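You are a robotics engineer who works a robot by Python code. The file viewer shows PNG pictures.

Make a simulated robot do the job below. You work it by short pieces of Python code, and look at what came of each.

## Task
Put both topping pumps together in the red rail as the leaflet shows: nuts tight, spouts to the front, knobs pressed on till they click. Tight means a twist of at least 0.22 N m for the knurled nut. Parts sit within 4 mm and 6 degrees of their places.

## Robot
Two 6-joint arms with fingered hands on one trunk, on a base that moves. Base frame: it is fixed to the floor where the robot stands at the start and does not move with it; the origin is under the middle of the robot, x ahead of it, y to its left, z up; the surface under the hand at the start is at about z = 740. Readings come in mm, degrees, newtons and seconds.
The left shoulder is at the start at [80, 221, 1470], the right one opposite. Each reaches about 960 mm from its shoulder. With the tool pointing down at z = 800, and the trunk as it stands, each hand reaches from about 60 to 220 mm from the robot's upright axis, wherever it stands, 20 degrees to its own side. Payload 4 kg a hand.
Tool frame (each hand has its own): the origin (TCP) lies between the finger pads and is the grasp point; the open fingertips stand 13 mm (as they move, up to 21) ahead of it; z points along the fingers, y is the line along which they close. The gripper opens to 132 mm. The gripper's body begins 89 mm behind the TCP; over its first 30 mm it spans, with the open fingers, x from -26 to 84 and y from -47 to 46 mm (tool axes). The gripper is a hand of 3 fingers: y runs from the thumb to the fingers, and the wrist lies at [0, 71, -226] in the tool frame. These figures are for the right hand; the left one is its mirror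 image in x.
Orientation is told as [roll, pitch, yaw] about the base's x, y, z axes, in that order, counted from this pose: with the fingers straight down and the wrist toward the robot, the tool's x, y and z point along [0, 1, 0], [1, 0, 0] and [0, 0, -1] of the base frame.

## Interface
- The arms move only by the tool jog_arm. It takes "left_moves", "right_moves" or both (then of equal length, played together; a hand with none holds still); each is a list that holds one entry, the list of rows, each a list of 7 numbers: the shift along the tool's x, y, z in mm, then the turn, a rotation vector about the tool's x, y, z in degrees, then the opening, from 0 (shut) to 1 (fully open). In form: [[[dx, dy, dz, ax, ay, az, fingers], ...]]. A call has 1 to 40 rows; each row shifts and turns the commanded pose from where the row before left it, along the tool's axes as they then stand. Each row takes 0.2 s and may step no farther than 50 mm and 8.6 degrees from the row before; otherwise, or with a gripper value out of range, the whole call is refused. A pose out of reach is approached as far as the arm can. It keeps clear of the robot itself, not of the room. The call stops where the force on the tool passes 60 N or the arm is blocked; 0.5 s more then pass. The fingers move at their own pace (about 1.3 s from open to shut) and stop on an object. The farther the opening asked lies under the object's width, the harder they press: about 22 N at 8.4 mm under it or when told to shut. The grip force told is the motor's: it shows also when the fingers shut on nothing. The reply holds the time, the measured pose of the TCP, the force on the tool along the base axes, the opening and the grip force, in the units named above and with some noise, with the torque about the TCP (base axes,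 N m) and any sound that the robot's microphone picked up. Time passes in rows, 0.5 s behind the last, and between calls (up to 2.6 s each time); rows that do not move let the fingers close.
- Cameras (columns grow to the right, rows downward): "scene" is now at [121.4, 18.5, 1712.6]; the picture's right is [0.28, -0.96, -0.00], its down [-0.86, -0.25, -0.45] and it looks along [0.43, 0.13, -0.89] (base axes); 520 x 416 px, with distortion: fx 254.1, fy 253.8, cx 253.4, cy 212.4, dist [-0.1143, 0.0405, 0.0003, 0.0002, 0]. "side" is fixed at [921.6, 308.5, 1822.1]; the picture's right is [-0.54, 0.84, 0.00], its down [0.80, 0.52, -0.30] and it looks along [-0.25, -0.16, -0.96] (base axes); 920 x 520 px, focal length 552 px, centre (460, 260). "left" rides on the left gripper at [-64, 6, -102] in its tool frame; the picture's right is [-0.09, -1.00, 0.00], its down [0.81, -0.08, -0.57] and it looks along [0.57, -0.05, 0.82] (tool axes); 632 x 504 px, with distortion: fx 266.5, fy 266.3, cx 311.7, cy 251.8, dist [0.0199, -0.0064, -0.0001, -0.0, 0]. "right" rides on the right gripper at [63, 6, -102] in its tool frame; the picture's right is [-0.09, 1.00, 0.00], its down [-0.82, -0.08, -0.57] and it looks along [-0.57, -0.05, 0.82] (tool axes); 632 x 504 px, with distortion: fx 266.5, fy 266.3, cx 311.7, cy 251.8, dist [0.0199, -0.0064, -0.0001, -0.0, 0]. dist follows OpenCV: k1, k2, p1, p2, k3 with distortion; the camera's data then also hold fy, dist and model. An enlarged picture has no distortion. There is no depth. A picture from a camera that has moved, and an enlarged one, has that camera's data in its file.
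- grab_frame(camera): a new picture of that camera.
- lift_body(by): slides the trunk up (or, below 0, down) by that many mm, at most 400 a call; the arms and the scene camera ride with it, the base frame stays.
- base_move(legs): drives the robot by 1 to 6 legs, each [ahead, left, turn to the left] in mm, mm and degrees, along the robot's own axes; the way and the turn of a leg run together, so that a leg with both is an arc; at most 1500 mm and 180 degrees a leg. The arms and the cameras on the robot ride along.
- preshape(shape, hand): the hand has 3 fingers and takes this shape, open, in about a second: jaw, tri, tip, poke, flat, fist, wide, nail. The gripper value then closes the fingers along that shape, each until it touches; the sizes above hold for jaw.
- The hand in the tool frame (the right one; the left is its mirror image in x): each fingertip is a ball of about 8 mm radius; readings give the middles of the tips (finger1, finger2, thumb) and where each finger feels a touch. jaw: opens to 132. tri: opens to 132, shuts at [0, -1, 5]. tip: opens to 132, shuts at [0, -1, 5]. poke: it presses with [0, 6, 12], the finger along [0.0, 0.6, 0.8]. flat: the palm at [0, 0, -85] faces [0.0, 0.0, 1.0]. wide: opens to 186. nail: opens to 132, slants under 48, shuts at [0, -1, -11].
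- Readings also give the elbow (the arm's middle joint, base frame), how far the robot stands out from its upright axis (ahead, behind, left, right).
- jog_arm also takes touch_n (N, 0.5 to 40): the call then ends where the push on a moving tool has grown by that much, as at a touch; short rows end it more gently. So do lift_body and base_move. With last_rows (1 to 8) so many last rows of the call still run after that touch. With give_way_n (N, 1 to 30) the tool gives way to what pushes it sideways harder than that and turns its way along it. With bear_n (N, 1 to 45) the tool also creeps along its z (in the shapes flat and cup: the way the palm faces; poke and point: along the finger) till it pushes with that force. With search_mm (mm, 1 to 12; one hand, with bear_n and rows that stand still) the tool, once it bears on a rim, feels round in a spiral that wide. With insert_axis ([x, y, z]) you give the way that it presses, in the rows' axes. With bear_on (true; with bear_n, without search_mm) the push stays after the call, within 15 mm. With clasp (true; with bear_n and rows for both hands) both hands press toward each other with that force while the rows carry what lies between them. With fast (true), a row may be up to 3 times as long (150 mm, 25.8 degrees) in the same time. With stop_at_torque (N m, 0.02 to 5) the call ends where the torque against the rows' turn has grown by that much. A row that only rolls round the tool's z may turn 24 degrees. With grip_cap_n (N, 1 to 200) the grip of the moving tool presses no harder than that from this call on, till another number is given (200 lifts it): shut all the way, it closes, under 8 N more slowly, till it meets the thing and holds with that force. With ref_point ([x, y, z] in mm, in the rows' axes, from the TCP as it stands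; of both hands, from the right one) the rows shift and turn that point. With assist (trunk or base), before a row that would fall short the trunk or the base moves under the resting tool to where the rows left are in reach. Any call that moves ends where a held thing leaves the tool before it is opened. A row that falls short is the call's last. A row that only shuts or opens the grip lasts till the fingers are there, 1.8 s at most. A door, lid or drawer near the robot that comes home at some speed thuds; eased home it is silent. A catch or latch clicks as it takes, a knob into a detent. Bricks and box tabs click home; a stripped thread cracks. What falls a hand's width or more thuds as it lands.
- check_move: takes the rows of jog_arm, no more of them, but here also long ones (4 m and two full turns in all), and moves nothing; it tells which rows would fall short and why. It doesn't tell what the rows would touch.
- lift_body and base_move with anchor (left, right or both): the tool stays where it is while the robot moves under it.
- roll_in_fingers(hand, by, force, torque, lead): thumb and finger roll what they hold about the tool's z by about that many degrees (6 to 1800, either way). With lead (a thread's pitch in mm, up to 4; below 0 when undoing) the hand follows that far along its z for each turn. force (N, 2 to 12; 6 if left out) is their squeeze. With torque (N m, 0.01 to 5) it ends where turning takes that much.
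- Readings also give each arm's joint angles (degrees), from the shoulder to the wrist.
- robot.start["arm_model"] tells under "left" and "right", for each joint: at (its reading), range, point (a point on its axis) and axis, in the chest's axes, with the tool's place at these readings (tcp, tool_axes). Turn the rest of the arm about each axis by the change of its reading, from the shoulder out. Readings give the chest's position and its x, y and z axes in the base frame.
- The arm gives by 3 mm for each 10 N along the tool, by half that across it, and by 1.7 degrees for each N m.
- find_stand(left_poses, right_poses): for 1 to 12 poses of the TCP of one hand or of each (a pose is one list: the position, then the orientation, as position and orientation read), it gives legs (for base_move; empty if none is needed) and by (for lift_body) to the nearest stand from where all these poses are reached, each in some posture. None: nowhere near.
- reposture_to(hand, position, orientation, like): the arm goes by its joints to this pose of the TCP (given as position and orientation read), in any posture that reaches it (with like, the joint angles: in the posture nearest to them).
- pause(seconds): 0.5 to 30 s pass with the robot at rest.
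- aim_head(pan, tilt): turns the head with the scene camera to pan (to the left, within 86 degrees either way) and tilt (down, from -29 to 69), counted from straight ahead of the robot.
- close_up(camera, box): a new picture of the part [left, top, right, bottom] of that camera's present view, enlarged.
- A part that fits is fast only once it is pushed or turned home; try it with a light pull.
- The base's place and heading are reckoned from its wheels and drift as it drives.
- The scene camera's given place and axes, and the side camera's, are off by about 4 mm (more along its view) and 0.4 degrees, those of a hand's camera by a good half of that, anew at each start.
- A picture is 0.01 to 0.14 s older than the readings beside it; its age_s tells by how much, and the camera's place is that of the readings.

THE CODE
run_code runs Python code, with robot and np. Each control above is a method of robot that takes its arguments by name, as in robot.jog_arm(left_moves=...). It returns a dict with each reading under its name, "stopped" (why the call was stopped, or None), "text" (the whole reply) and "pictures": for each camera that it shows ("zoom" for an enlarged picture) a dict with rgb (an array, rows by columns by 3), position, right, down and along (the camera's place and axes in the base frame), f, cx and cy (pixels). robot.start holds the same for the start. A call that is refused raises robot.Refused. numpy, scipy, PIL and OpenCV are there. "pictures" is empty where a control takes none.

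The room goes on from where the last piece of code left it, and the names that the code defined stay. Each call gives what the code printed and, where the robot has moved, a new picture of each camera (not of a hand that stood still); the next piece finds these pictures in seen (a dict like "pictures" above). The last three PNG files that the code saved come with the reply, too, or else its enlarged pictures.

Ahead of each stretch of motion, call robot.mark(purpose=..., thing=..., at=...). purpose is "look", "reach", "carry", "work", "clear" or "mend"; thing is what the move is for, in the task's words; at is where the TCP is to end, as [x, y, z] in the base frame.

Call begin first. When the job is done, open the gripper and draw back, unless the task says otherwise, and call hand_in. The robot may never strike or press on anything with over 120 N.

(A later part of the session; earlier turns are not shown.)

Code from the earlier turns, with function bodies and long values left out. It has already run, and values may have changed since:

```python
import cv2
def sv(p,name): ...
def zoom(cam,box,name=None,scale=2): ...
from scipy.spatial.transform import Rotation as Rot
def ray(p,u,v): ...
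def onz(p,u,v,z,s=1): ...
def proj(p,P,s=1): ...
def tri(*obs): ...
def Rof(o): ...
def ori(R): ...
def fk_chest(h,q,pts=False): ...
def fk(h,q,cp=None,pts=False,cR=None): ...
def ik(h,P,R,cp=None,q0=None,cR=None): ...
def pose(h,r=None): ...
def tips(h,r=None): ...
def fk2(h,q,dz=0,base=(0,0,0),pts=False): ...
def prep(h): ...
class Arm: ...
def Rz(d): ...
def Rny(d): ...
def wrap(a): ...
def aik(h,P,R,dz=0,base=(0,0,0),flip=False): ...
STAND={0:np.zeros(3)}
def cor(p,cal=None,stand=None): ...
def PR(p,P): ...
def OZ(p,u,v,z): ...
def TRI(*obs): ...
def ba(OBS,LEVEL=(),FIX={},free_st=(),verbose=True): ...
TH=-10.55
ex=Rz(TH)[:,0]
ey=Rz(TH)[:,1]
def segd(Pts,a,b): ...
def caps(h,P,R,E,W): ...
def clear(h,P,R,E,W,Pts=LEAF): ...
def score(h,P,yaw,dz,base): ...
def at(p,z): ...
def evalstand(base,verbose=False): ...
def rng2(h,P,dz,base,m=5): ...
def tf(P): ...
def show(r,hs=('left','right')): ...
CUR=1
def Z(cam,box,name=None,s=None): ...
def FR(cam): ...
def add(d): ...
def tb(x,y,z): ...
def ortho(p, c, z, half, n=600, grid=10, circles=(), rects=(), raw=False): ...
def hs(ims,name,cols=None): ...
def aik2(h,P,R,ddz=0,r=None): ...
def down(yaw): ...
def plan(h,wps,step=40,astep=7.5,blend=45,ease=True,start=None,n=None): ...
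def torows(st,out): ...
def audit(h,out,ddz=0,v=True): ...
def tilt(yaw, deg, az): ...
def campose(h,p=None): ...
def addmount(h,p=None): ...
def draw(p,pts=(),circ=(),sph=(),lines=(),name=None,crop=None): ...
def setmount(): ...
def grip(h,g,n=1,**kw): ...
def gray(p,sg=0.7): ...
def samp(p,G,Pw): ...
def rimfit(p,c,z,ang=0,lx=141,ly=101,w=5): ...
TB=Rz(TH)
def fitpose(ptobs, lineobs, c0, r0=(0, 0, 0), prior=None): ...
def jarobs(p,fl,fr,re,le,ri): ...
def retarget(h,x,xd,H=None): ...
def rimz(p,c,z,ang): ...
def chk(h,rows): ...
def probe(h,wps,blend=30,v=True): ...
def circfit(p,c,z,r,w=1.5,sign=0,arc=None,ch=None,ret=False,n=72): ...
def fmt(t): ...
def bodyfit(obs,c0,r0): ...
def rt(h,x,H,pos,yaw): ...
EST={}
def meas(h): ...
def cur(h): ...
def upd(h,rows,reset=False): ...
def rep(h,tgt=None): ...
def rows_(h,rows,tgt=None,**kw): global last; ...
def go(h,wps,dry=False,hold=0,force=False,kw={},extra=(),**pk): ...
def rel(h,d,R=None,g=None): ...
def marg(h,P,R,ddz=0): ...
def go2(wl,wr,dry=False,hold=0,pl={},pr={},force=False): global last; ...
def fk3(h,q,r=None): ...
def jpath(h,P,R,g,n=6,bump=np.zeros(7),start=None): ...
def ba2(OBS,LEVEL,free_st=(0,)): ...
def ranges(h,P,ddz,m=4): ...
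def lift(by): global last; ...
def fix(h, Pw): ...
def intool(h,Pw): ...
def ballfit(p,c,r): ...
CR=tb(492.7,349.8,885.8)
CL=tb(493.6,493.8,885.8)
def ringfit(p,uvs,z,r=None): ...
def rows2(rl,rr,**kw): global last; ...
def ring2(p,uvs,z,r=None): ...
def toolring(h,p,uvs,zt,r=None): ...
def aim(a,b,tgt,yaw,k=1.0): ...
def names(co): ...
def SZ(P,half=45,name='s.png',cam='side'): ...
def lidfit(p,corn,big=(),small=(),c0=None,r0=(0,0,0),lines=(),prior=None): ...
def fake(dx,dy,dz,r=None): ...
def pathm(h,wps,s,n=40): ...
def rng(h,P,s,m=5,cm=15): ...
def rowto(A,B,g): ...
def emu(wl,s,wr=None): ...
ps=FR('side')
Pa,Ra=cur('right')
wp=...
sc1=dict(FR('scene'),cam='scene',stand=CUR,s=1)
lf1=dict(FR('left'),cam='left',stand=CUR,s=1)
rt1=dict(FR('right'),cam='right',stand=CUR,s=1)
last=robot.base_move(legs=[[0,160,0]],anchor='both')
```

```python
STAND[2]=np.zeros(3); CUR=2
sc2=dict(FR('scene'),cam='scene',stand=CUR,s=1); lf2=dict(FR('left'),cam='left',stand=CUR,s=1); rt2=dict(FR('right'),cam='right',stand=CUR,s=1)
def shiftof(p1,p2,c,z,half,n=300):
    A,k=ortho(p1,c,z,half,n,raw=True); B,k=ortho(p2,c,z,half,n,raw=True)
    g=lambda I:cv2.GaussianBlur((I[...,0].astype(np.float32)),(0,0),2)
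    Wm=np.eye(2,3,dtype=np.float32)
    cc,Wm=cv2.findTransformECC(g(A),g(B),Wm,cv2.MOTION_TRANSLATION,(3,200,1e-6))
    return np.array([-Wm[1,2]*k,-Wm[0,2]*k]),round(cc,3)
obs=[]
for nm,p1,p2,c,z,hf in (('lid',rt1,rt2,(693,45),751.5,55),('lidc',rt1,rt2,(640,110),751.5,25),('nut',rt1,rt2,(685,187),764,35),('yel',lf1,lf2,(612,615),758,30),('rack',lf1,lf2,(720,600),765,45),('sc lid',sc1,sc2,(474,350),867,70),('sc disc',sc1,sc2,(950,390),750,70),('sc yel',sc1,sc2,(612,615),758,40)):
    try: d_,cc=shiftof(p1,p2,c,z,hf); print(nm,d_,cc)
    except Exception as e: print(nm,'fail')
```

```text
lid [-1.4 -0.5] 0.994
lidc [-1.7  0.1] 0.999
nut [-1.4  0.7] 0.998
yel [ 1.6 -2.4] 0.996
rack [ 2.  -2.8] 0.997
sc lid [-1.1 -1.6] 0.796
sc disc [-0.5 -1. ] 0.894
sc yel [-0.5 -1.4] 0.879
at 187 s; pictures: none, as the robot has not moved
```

```python
dd=0.0*ex-1.1*ey
STAND[1]=np.array([dd[0],dd[1],-0.2]); STAND[0]=STAND[0]+STAND[1]
def mv(P):
    c0=np.array([600,250,0.]); return Rz(-0.2)@(np.asarray(P,float)-c0)+c0+dd
CL=mv(CL); CR=mv(CR); TL=mv(tb(433.6,494.6,894.5)); TR=mv(tb(432.6,350.2,894.5)); print(tf(CL),tf(CR),tf(TL),tf(TR))
wA2=Z('right',[180,0,480,350])
cA=circfit(wA2,(692,16.5),751.5,19.3,2.5); cS=circfit(wA2,(692.5,76.5),751.5,9.9,2.5); print(cA,cS)
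u_=(cA[0]-cS[0])/np.linalg.norm(cA[0]-cS[0]); cenA=cA[0]-19.7*u_; angA=np.degrees(np.arctan2(u_[1],u_[0])); print(cenA,angA)
RA=down(TH-180.6); HA=fix('right',tb(*cenA,780))+RA@np.array([1.2,-.3,0])
wp=[(at(HA,795),down(TH-176),.95),(HA,RA,.94)]
if go('right',wp,dry=True,step=25):
    robot.mark(purpose='reach',thing='second lid',at=[float(v) for v in at(HA,753)])
    go('right',wp,step=25)
    w28=Z('right',[20,0,612,470],'w28.png')
```

```text
[494.1 492.9 885.8] [492.7 348.9 885.8] [434.1 493.9 894.5] [432.6 349.5 894.5]
(array([691.9,  16. ]), np.float64(19.516085139689572), 63) (array([692.5,  76.1]), np.float64(9.9062919821614), 66)
[692.1  35.7] -90.59071118507781
right 6 rows; joint margin 17.8 at 5; leaflet clearance 41 at 5; max dq 10; q end [ 13.   3.   0.  64.  18. -28. 154.]
right 6 rows; joint margin 17.8 at 5; leaflet clearance 41 at 5; max dq 10; q end [ 13.   3.   0.  64.  18. -28. 154.]
t 189.1 stopped None
  right [685.9, -93.4, 781.4] [0.2, -0.1, 168.9] F [-0.3, -0.1, 0.5] T [-0.02, 0.03, 0.0] w 124.9 gf 0.0
  > right joints allow a turn about the tool's z of: [0.0, -120.0]
  est [691.9  33.9 780.5] [  0.1  -0.1 168.9] err [0.1 0.3 0.7] cam-est [ 0.6  0.4 -0.3] tips [[12.5, 70.3, 6.2], [-11.7, 70.1, 6.6], [-0.5, -71.5, 4.4]]
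at 189 s; pictures: scene, right, side, w28.png
```

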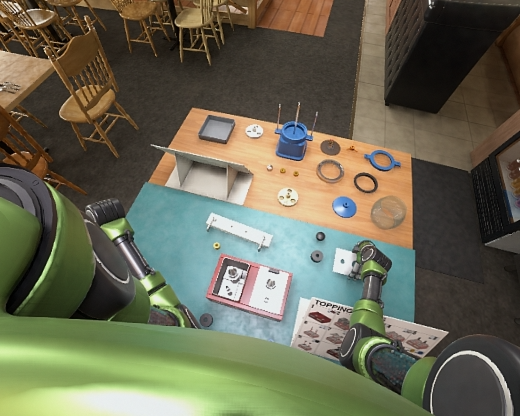

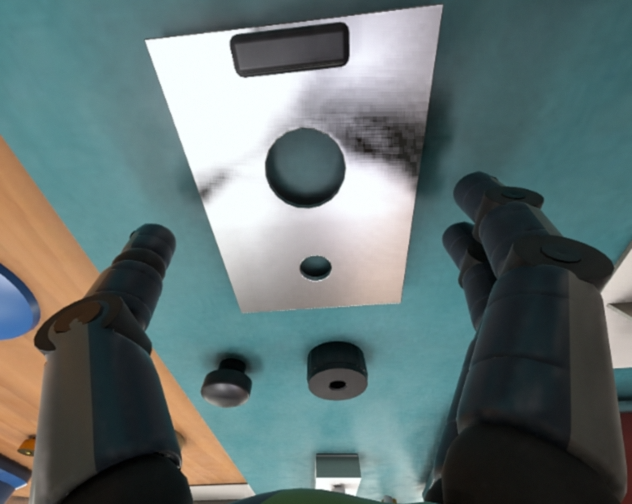

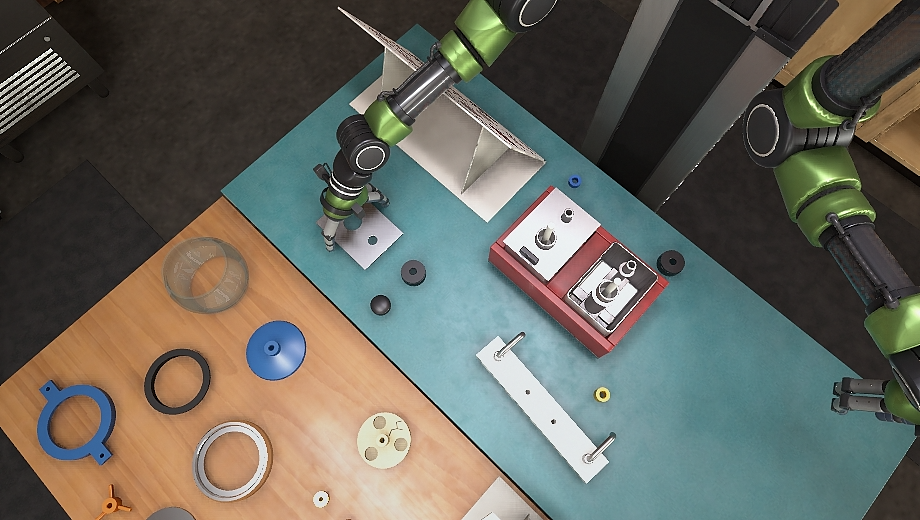

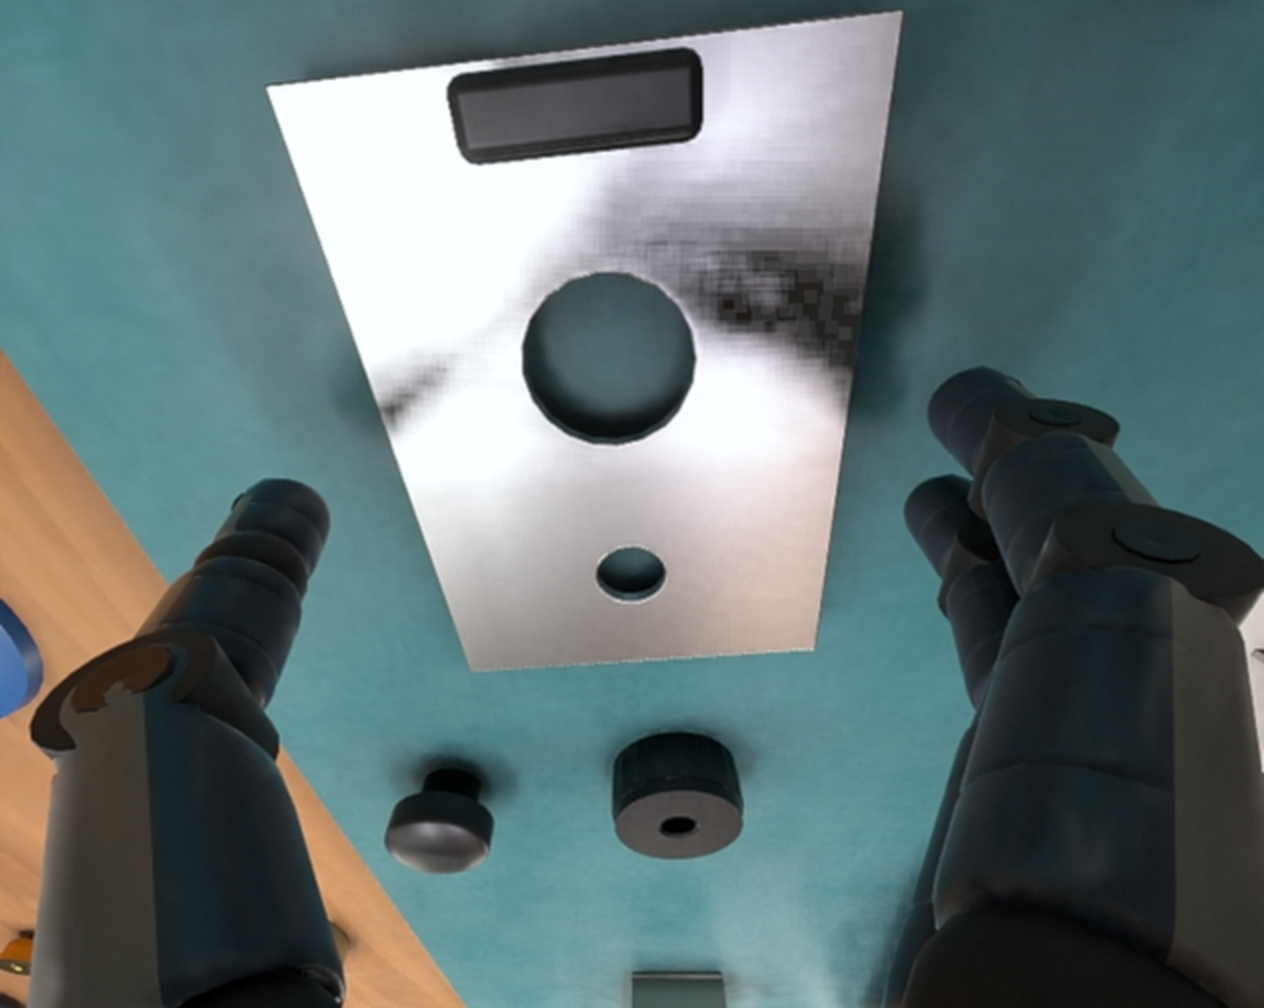

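```python
wN=Z('right',[190,320,390,420],'wN.png')
x_,e_,Wf=lidfit(w28,{'RL':(267,86),'RR':(902,11),'FL':(471,671),'FR':(815,649)},c0=(692,36,751),r0=(0,0,-90))
print(x_,e_,intool('right',TB@x_[:3]))
RA=down(TH-90+x_[5]); Pg=fix('right',TB@x_[:3])+RA@np.array([5,-.2,-1.0]); print(tf(Pg))
robot.mark(purpose='reach',thing='second lid',at=[float(v) for v in Pg])
r=go('right',[(Pg+[0,0,14],RA,.93),(Pg,RA,.92)],step=8,blend=5,kw=dict(touch_n=2))
w29=Z('right',[20,0,612,470],'w29.png')
```

```text
[692.3  35.2 751.9   0.    0.2 -90.6] 0.041655814318959414 [-1.1  0.1 28.4]
[691.9  29.9 753.1]
right 6 rows; joint margin 16.0 at 5; leaflet clearance 34 at 5; max dq 2; q end [ 14.   6.   0.  54.  23. -22. 148.]
t 190.9 stopped None
  right [684.4, -97.5, 754.0] [0.2, -0.1, 168.9] F [-0.3, 0.3, 0.5] T [0.0, 0.01, 0.0] w 121.7 gf 0.1
  > right joints allow a turn about the tool's z of: [0.0, -80.0]
  est [691.6  29.7 753.3] [  0.1  -0.  168.8] err [-0.3 -0.2  0.1] cam-est [-0.5 -0.6 -0.1] tips [[11.6, 68.9, 6.4], [-12.8, 68.5, 4.2], [0.2, -70.4, 2.9]]
at 191 s; pictures: scene, right, side, wN.png, w29.png
```

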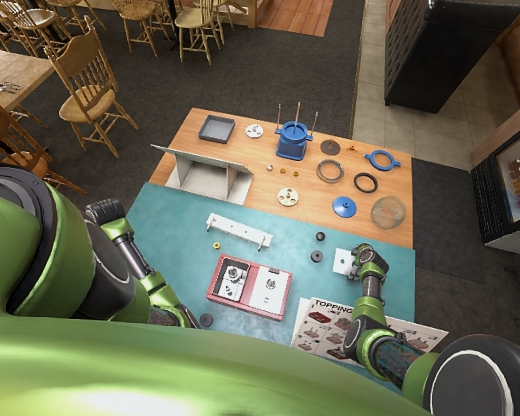

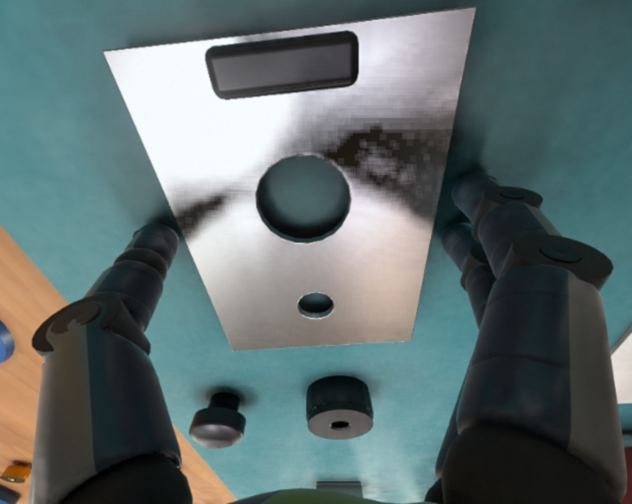

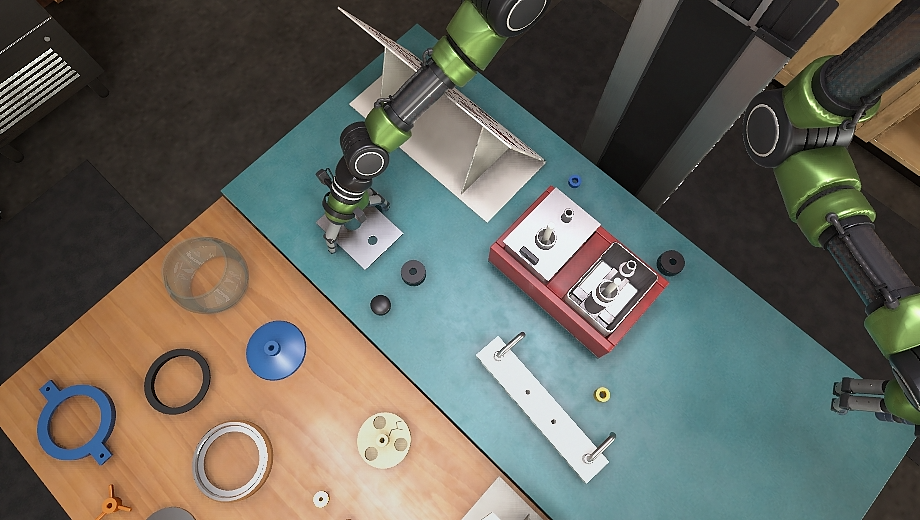

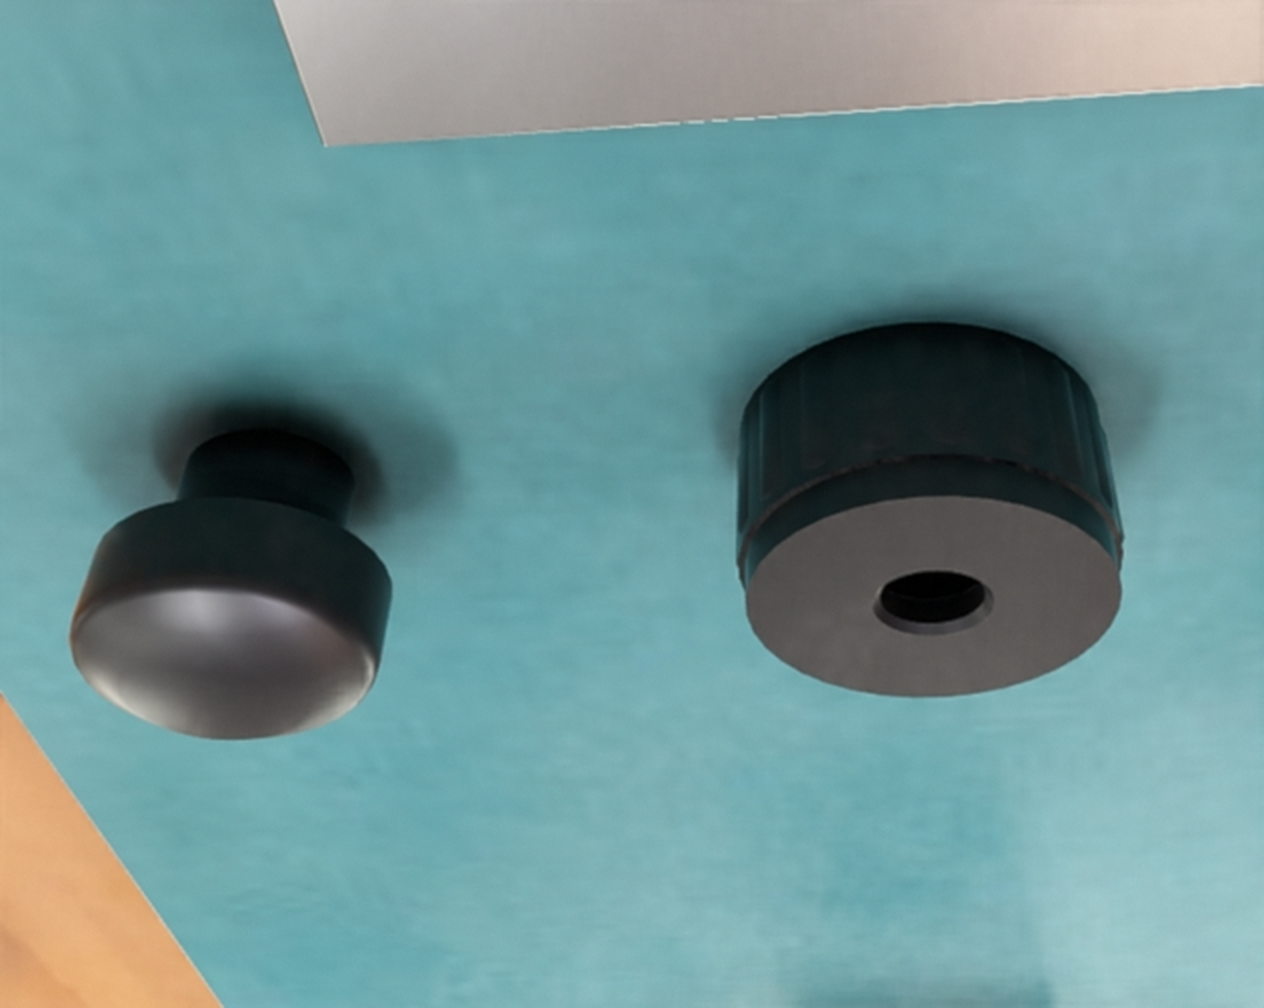

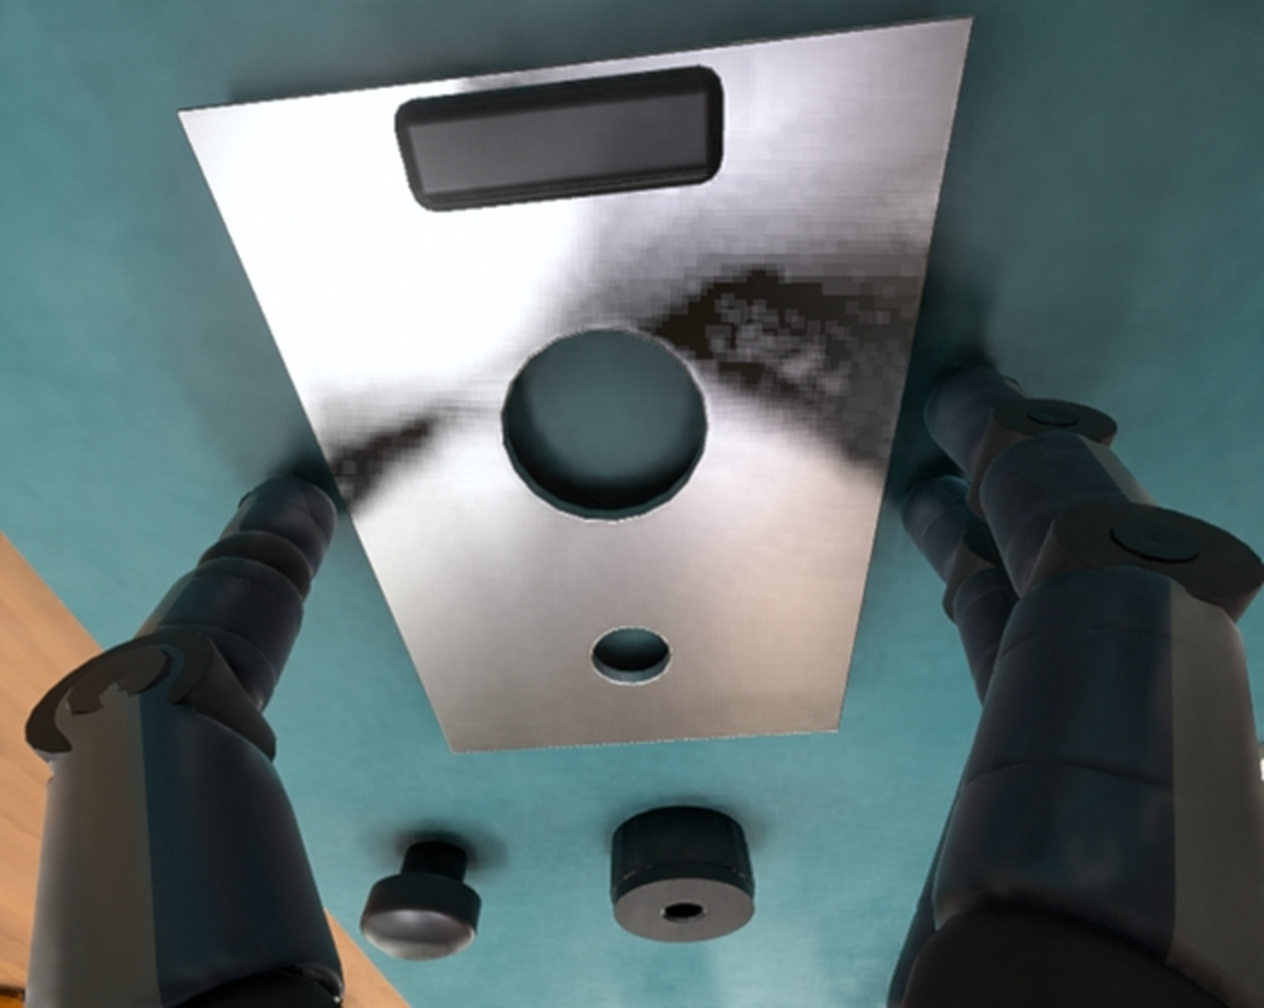

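```python
x_,e_,Wf=lidfit(w29,{'RL':(178,110),'RR':(973,17),'FL':(453,752),'FR':(838,731)},c0=(692,36,751),r0=(0,0,-90))
lt=intool('right',TB@x_[:3]); print(x_,e_,lt)
if abs(lt[2]-1.2)<1 and abs(lt[1])<1.8:
    r=rows_('right',[[0,0,0,0,0,0,0]],grip_cap_n=12)
    ok_=all(t is not None and len(t)==3 for t in (last.get('right_touch') or [None])) and last['right_grip_width']>100
    if ok_:
        Pa,Ra=cur('right')
        robot.mark(purpose='carry',thing='second lid',at=[float(v) for v in tb(479,493,869)])
        r=go('right',[(Pa+[0,0,16],RA,0)],step=7)
    w30=Z('right',[20,0,612,470],'w30.png')
```

```text
[691.7  34.2 751.9  -0.    0.2 -90.7] 0.07684638165869863 [-5.2 -0.5  1.3]
t 191.8 stopped None
  right [684.4, -97.4, 754.0] [0.2, -0.2, 168.9] F [-1.3, 0.3, 0.6] T [-0.02, 0.06, -0.01] w 107.7 gf 2.0
  > right_touch: [[11.3, 61.2, 10.3], [-12.2, 54.7, 5.4], [0.2, -55.9, 2.8]]
  > right joints allow a turn about the tool's z of: [0.0, -80.0]
  est [691.4  29.6 753.4] [  0.1  -0.  168.8]  cam-est [-0.3 -0.5 -0.2] tips [[12.3, 62.1, 5.1], [-12.2, 62.5, 5.0], [-0.3, -62.4, 4.1]]
right 4 rows; joint margin 17.1 at 0; leaflet clearance 35 at 0; max dq 2; q end [ 14.   4.   0.  60.  20. -26. 151.]
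t 193.2 stopped None
  right [685.3, -98.1, 768.5] [-0.3, 0.1, 168.8] F [0.4, -0.3, -1.0] T [-0.01, 0.0, 0.04] w 105.6 gf 12.0
  > right_touch: [[11.6, 54.6, 5.1], [-12.3, 54.9, 5.3], [-0.7, -55.5, 4.0]]
  > right joints allow a turn about the tool's z of: [0.0, -100.0]
  est [691.3  29.4 769.1] [ -0.1   0.  168.8] err [-0.  -0.2 -0.3] cam-est [-0.6 -0.7 -0.8] tips [[11.7, 60.8, 5.1], [-12.1, 59.0, 5.2], [0.6, -61.6, 4.0]]
at 193 s; pictures: scene, right, side, w30.png
```

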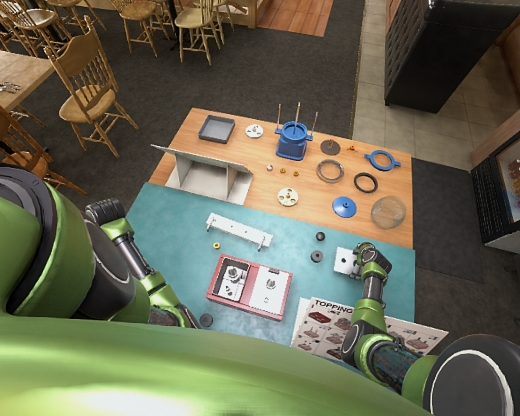

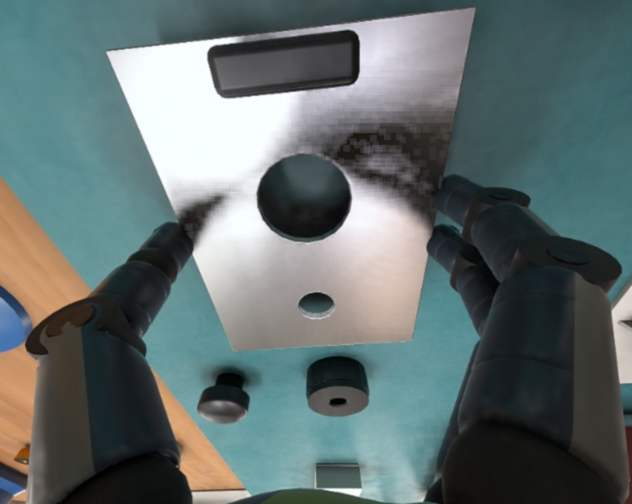

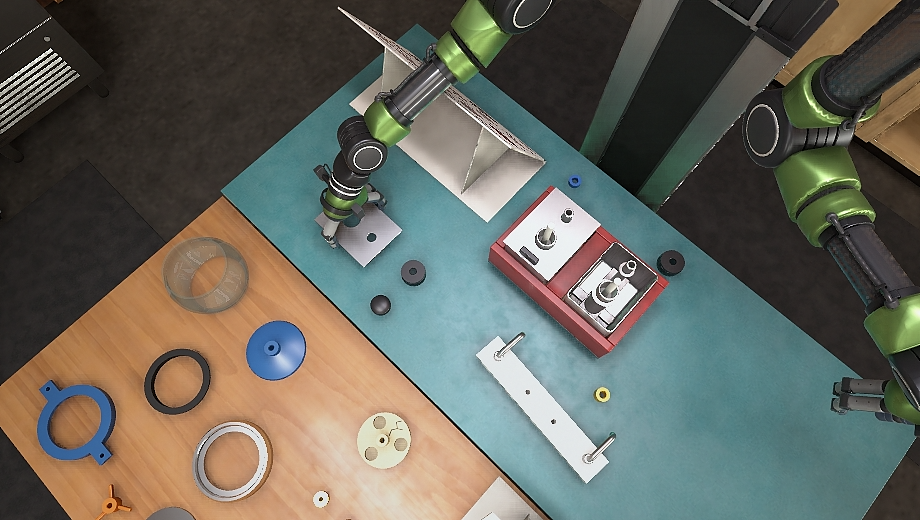

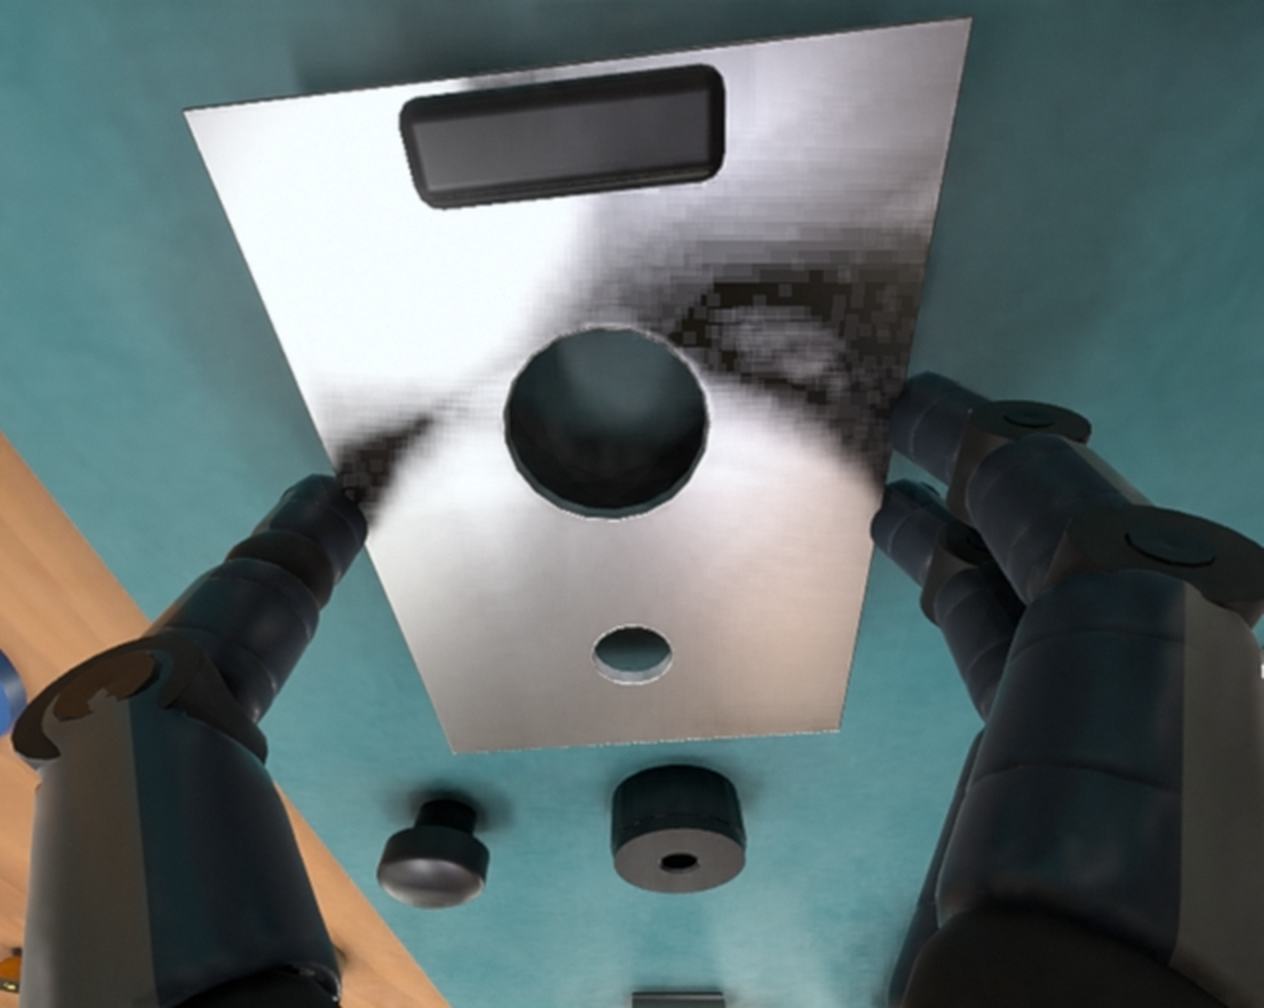

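```python
x_,e_,Wf=lidfit(w30,{'RL':(183,109),'RR':(972,17),'FL':(454,752),'FR':(840,731)},c0=(692,36,767),r0=(0,0,-90))
print(x_,e_,intool('right',TB@x_[:3]))
nk=tf(CL)[:2]; tu=tf(TL)[:2]; ang=np.degrees(np.arctan2(*(nk-tu)[::-1])); cen=nk-19.7*(nk-tu)/np.linalg.norm(nk-tu); print(cen,ang)
T=retarget('right',x_,[*cen,905,0,0,ang]); T=(fix('right',T[0]),T[1]); print(tf(T[0]),ori(T[1]))
wr=[(tb(690,50,810),down(TH-174),0),(tb(665,230,895),down(TH-138),0),(tb(595,425,975),down(TH-100),0),(at(T[0],975),T[1],0),(T[0],T[1],0)]
st,out=plan('right',wr,start=cur('right'),step=34,blend=22)
print([tuple(int(v) for v in tf(P_)) for P_,R_,g_ in out])
if go('right',wr,dry=True,step=34,blend=22):
    robot.mark(purpose='carry',thing='second lid',at=[float(v) for v in T[0]])
    r=go('right',wr,step=34,blend=22)
    w31=Z('right',[20,0,612,470],'w31.png')
    w32=Z('right',[210,130,410,350],'w32.png')
    s40=SZ(tb(474,493,900),45,'s40.png')
```

```text
[691.   33.7 766.6   0.7   0.8 -90.6] 0.10119697733546923 [-5.1 -0.2  1.7]
[474.4 493.2] -0.9638984609300528
[480.  493.6 907.5] [   0.6    0.2 -101.6]
[(690, 37, 785), (688, 57, 811), (684, 86, 827), (680, 116, 841), (676, 146, 855), (672, 176, 869), (668, 207, 884), (662, 236, 897), (651, 266, 909), (641, 295, 922), (630, 325, 934), (620, 354, 946), (609, 383, 958), (598, 413, 969), (575, 436, 975), (547, 453, 975), (518, 470, 975), (489, 487, 973), (480, 493, 944), (480, 493, 919), (480, 493, 907)]
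right 21 rows; joint margin 21.7 at 0; leaflet clearance 42 at 0; max dq 8; q end [-57.  -2.   0.  92.  24. -56. 140.]
right 21 rows; joint margin 21.7 at 0; leaflet clearance 42 at 0; max dq 8; q end [-57.  -2.   0.  92.  24. -56. 140.]
t 198.0 stopped None
  right [562.2, 397.5, 906.8] [0.6, 0.5, -101.4] F [-1.0, 0.0, -1.6] T [0.03, -0.01, 0.03] w 105.2 gf 12.2
  > right_touch: [[11.4, 55.1, 5.4], [-11.5, 55.1, 5.3], [0.2, -54.6, 4.0]]
  > right joints allow a turn about the tool's z of: [20.0, -110.0]
  est [479.9 493.9 907.2] [   0.6    0.4 -101.5] err [-0.1  0.3 -0.3] cam-est [-0.2  0.5  0.1] tips [[11.4, 59.9, 4.8], [-12.1, 59.0, 5.2], [0.6, -61.6, 4.0]]
at 198 s; pictures: scene, right, side, w31.png, w32.png, s40.png
```

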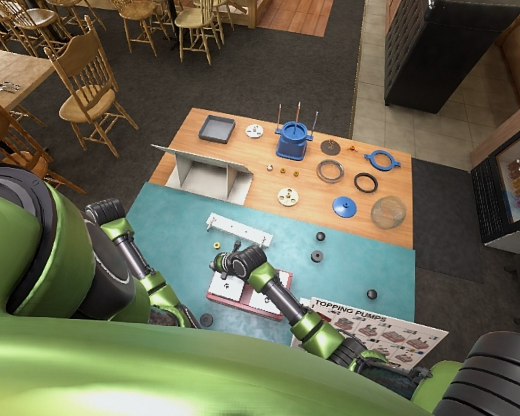

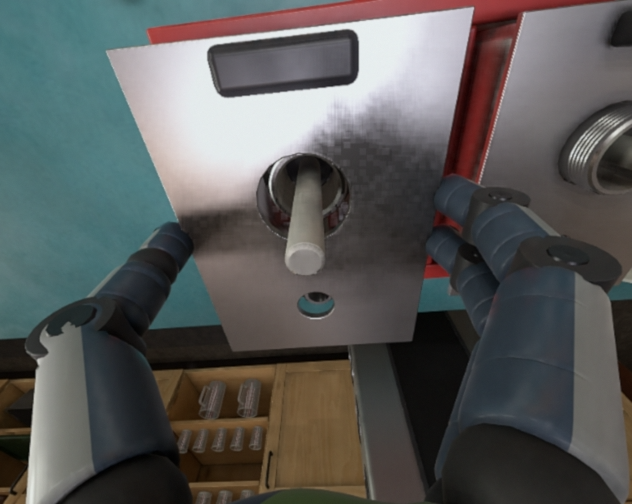

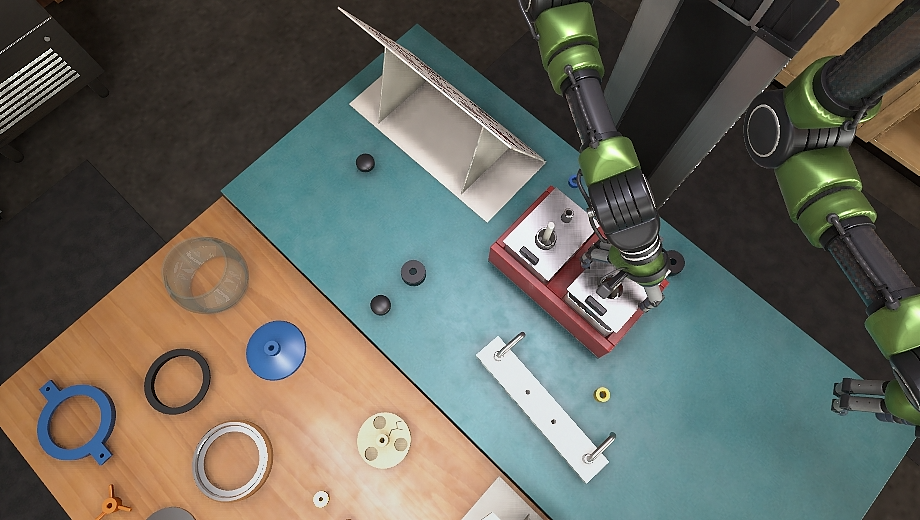

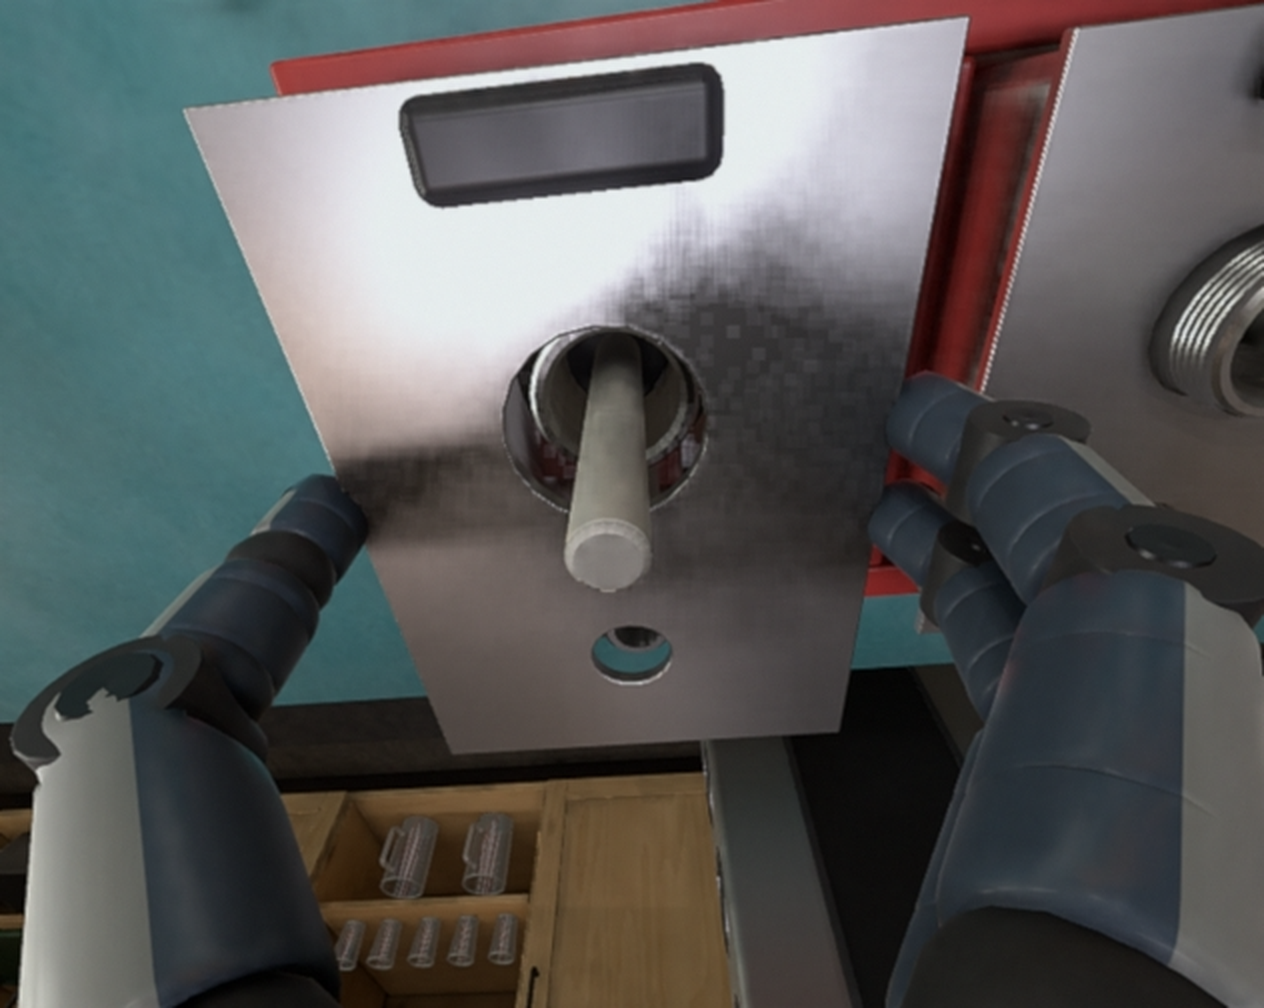

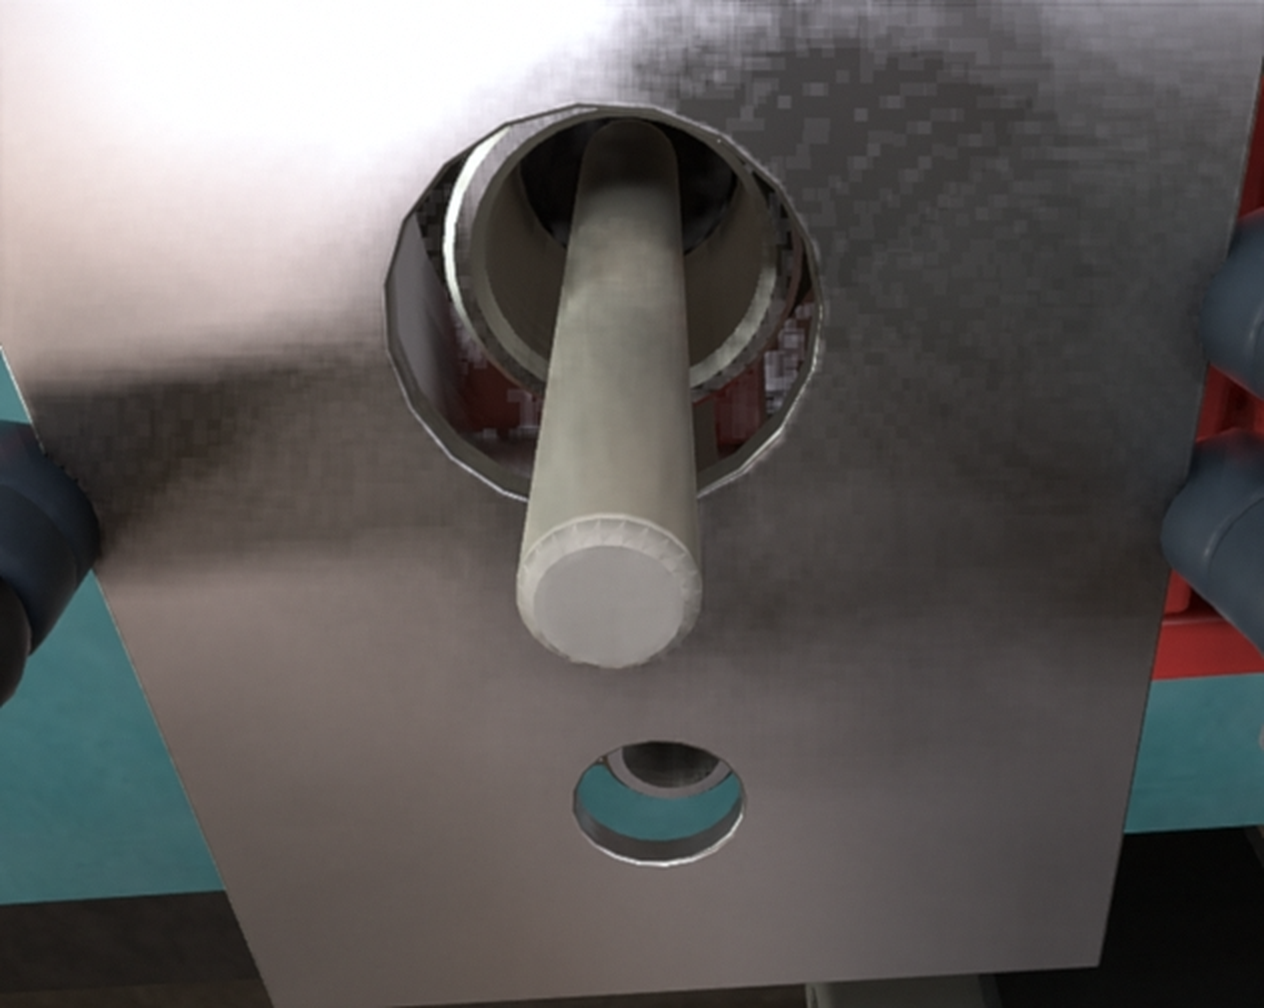

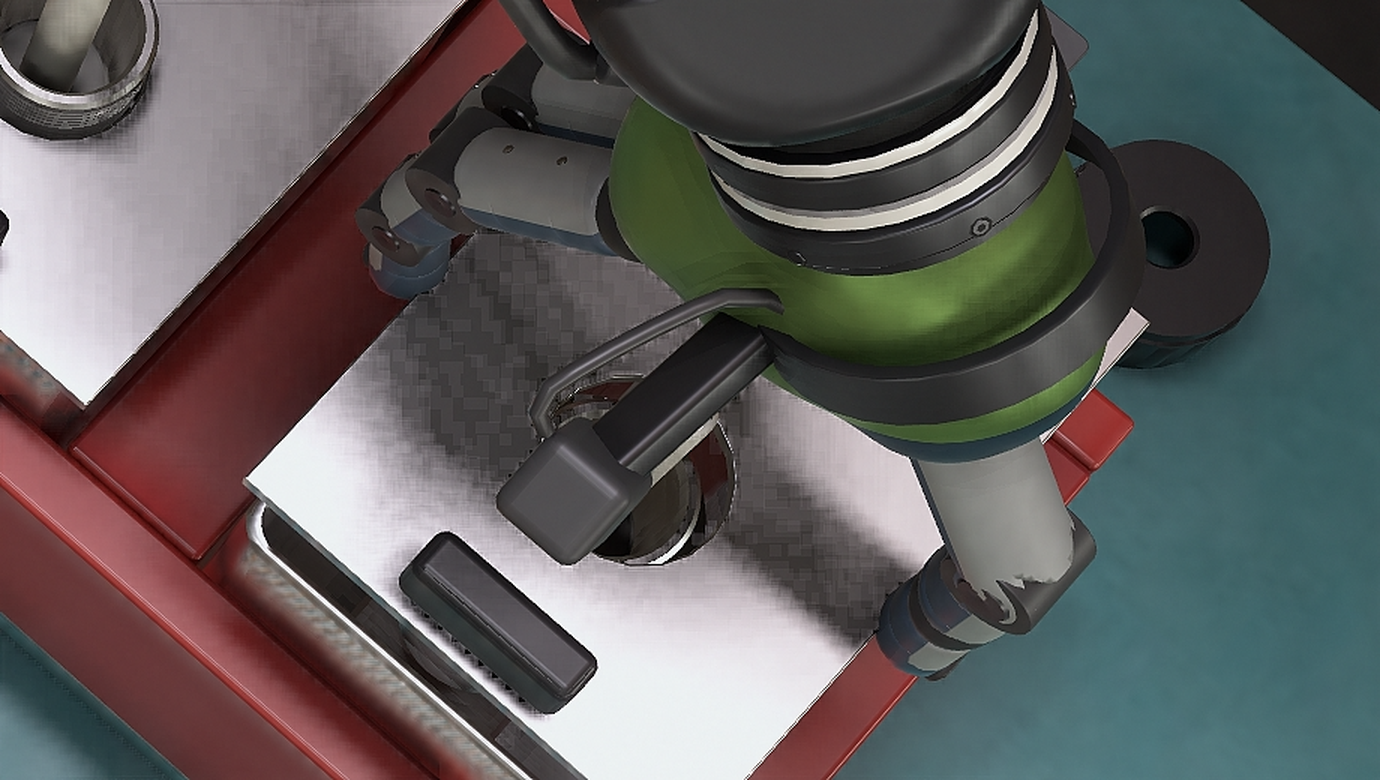

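```python
x_,e_,Wf=lidfit(w31,{'RL':(184,108),'RR':(968,16),'FL':(452,754),'FR':(839,732)},c0=(474,493,905))
print(x_,e_,intool('right',TB@x_[:3]))
print('holes',Wf([[19.7,0,0],[-40.2,0,0],[-40.2,0,-4]]))
Rl=TB@Rot.from_rotvec(np.radians(x_[3:])).as_matrix()
neck=[(469,250),(777,245),(500,163),(745,160),(505,345),(742,342),(600,109)]
for z_ in (884.5,885.8): print('neck in',ringfit(w32,neck,z_))
print('rod',ringfit(w32,[(517,592),(702,590),(610,514),(611,668)],942))
print('tube in',ringfit(w32,[(621,753),(720,753),(670,788),(636,777),(705,777)],894.5), ringfit(w32,[(605,757),(735,757),(671,799),(627,787),(714,787)],894.5))
draw(w32,circ=[(TB@Wf([19.7,0,0])[0],19.3,Rl),(TB@Wf([-40.2,0,0])[0],9.9,Rl),(at(CL,885.8),15.6),(at(CL,885.8),18),(TL,6),(TL,8)],name='d1.png')
```

```text
[474.8 494.9 905.5   0.4   0.5  -0.9] 0.05687042997032595 [-4.9 -0.5  1.7]
holes [[494.5 494.6 905.3]
 [434.7 495.5 905.9]
 [434.6 495.6 901.9]]
neck in [492.8 493.5  15.9]
neck in [493.3 493.4  15.8]
rod [491.8 493.4   6.2]
tube in [432.4 494.3   6.2] [432.3 494.3   8.2]
at 198 s; pictures: d1.png
```

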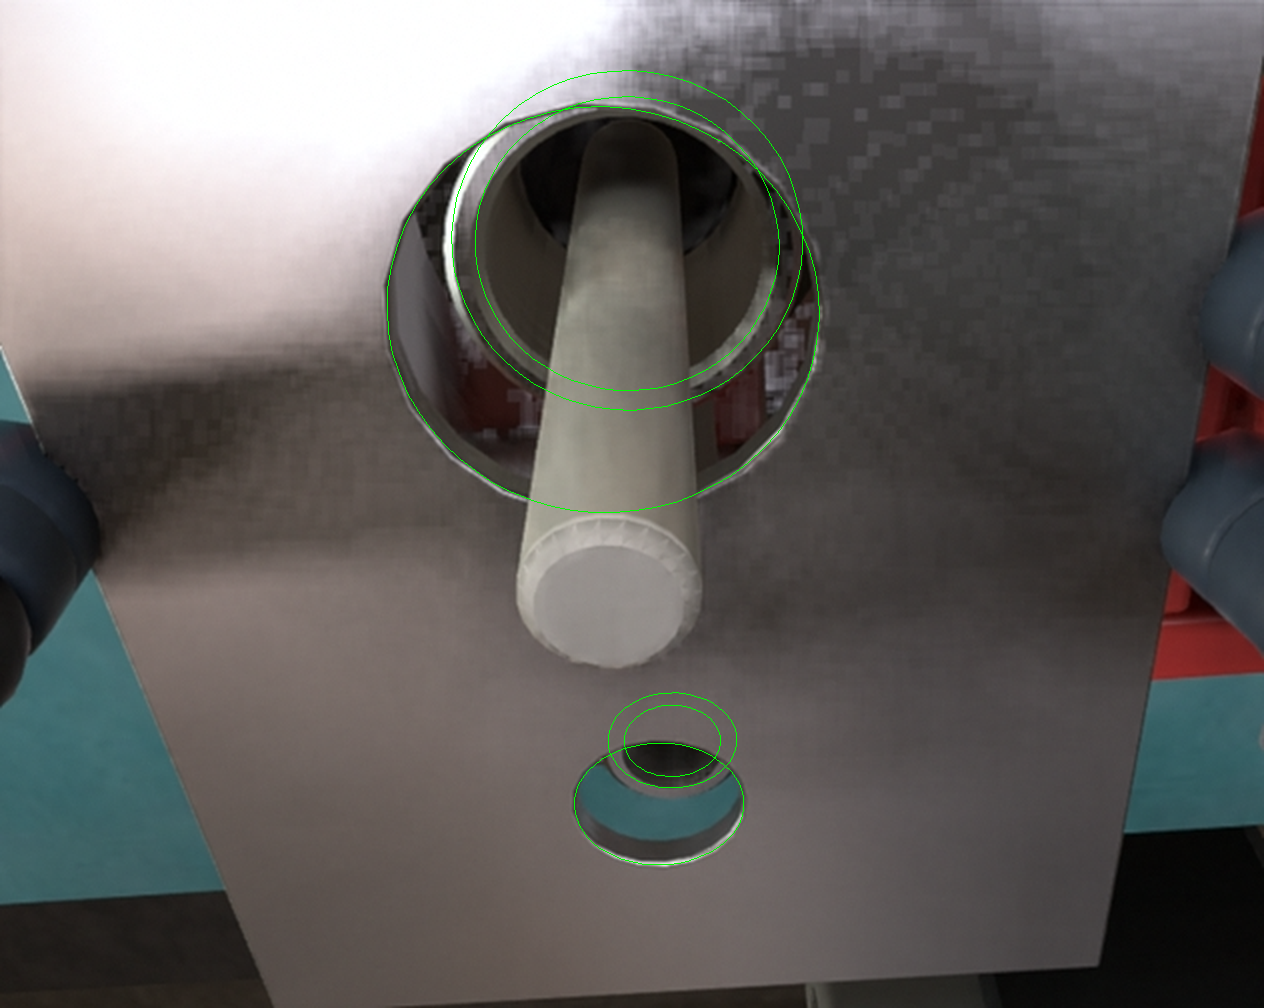

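```python
Hc=campose('right',w31); Pe,Re=cur('right')
T=retarget('right',x_,[473.7,493.7,903,0,0,-.86],Hc); T=(T[0]-(Hc[0]-Pe),T[1]); print(tf(T[0]),ori(T[1]))
robot.mark(purpose='carry',thing='second lid',at=[float(v) for v in T[0]-[0,0,35]])
r=go('right',[(T[0],T[1],0),(T[0]-[0,0,39],T[1],0)],step=6,astep=3,blend=.5,kw=dict(touch_n=3))
w33=Z('right',[20,0,612,470],'w33.png')
s41=SZ(tb(474,493,870),45,'s41.png')
```

```text
[478.7 492.7 904.7] [   1.1   -0.  -101.4]
right 9 rows; joint margin 31.8 at 0; leaflet clearance 113 at 8; max dq 1; q end [-58.  -1.   0.  83.  26. -49. 137.]
t 200.5 stopped stopped in row 9 (right hand): the force on the tool changed by as much as was asked; the commanded pose now lies on the row's line, as far along as the tool got
  right [562.6, 397.4, 873.8] [1.1, -0.1, -101.5] F [-0.1, -0.7, -0.9] T [0.01, 0.04, 0.03] w 104.7 gf 12.3
  > right_touch: [[12.1, 55.0, 5.0], [-11.8, 54.6, 5.5], [0.5, -54.6, 2.9]]
  > right joints allow a turn about the tool's z of: [20.0, -140.0]
  > stopped in row 9 (right hand): the force on the tool changed by as much as was asked; the commanded pose now lies on the row's line, as far along as the tool got
  est [479.2 493.6 872.7] [   1.1   -0.1 -101.5] err [0.5 0.9 7. ] cam-est [-1.2 -0.1 -1.1] tips [[12.5, 61.5, 5.1], [-12.1, 59.0, 5.2], [0.6, -61.6, 4.0]]
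at 200 s; pictures: scene, right, side, w33.png, s41.png
```

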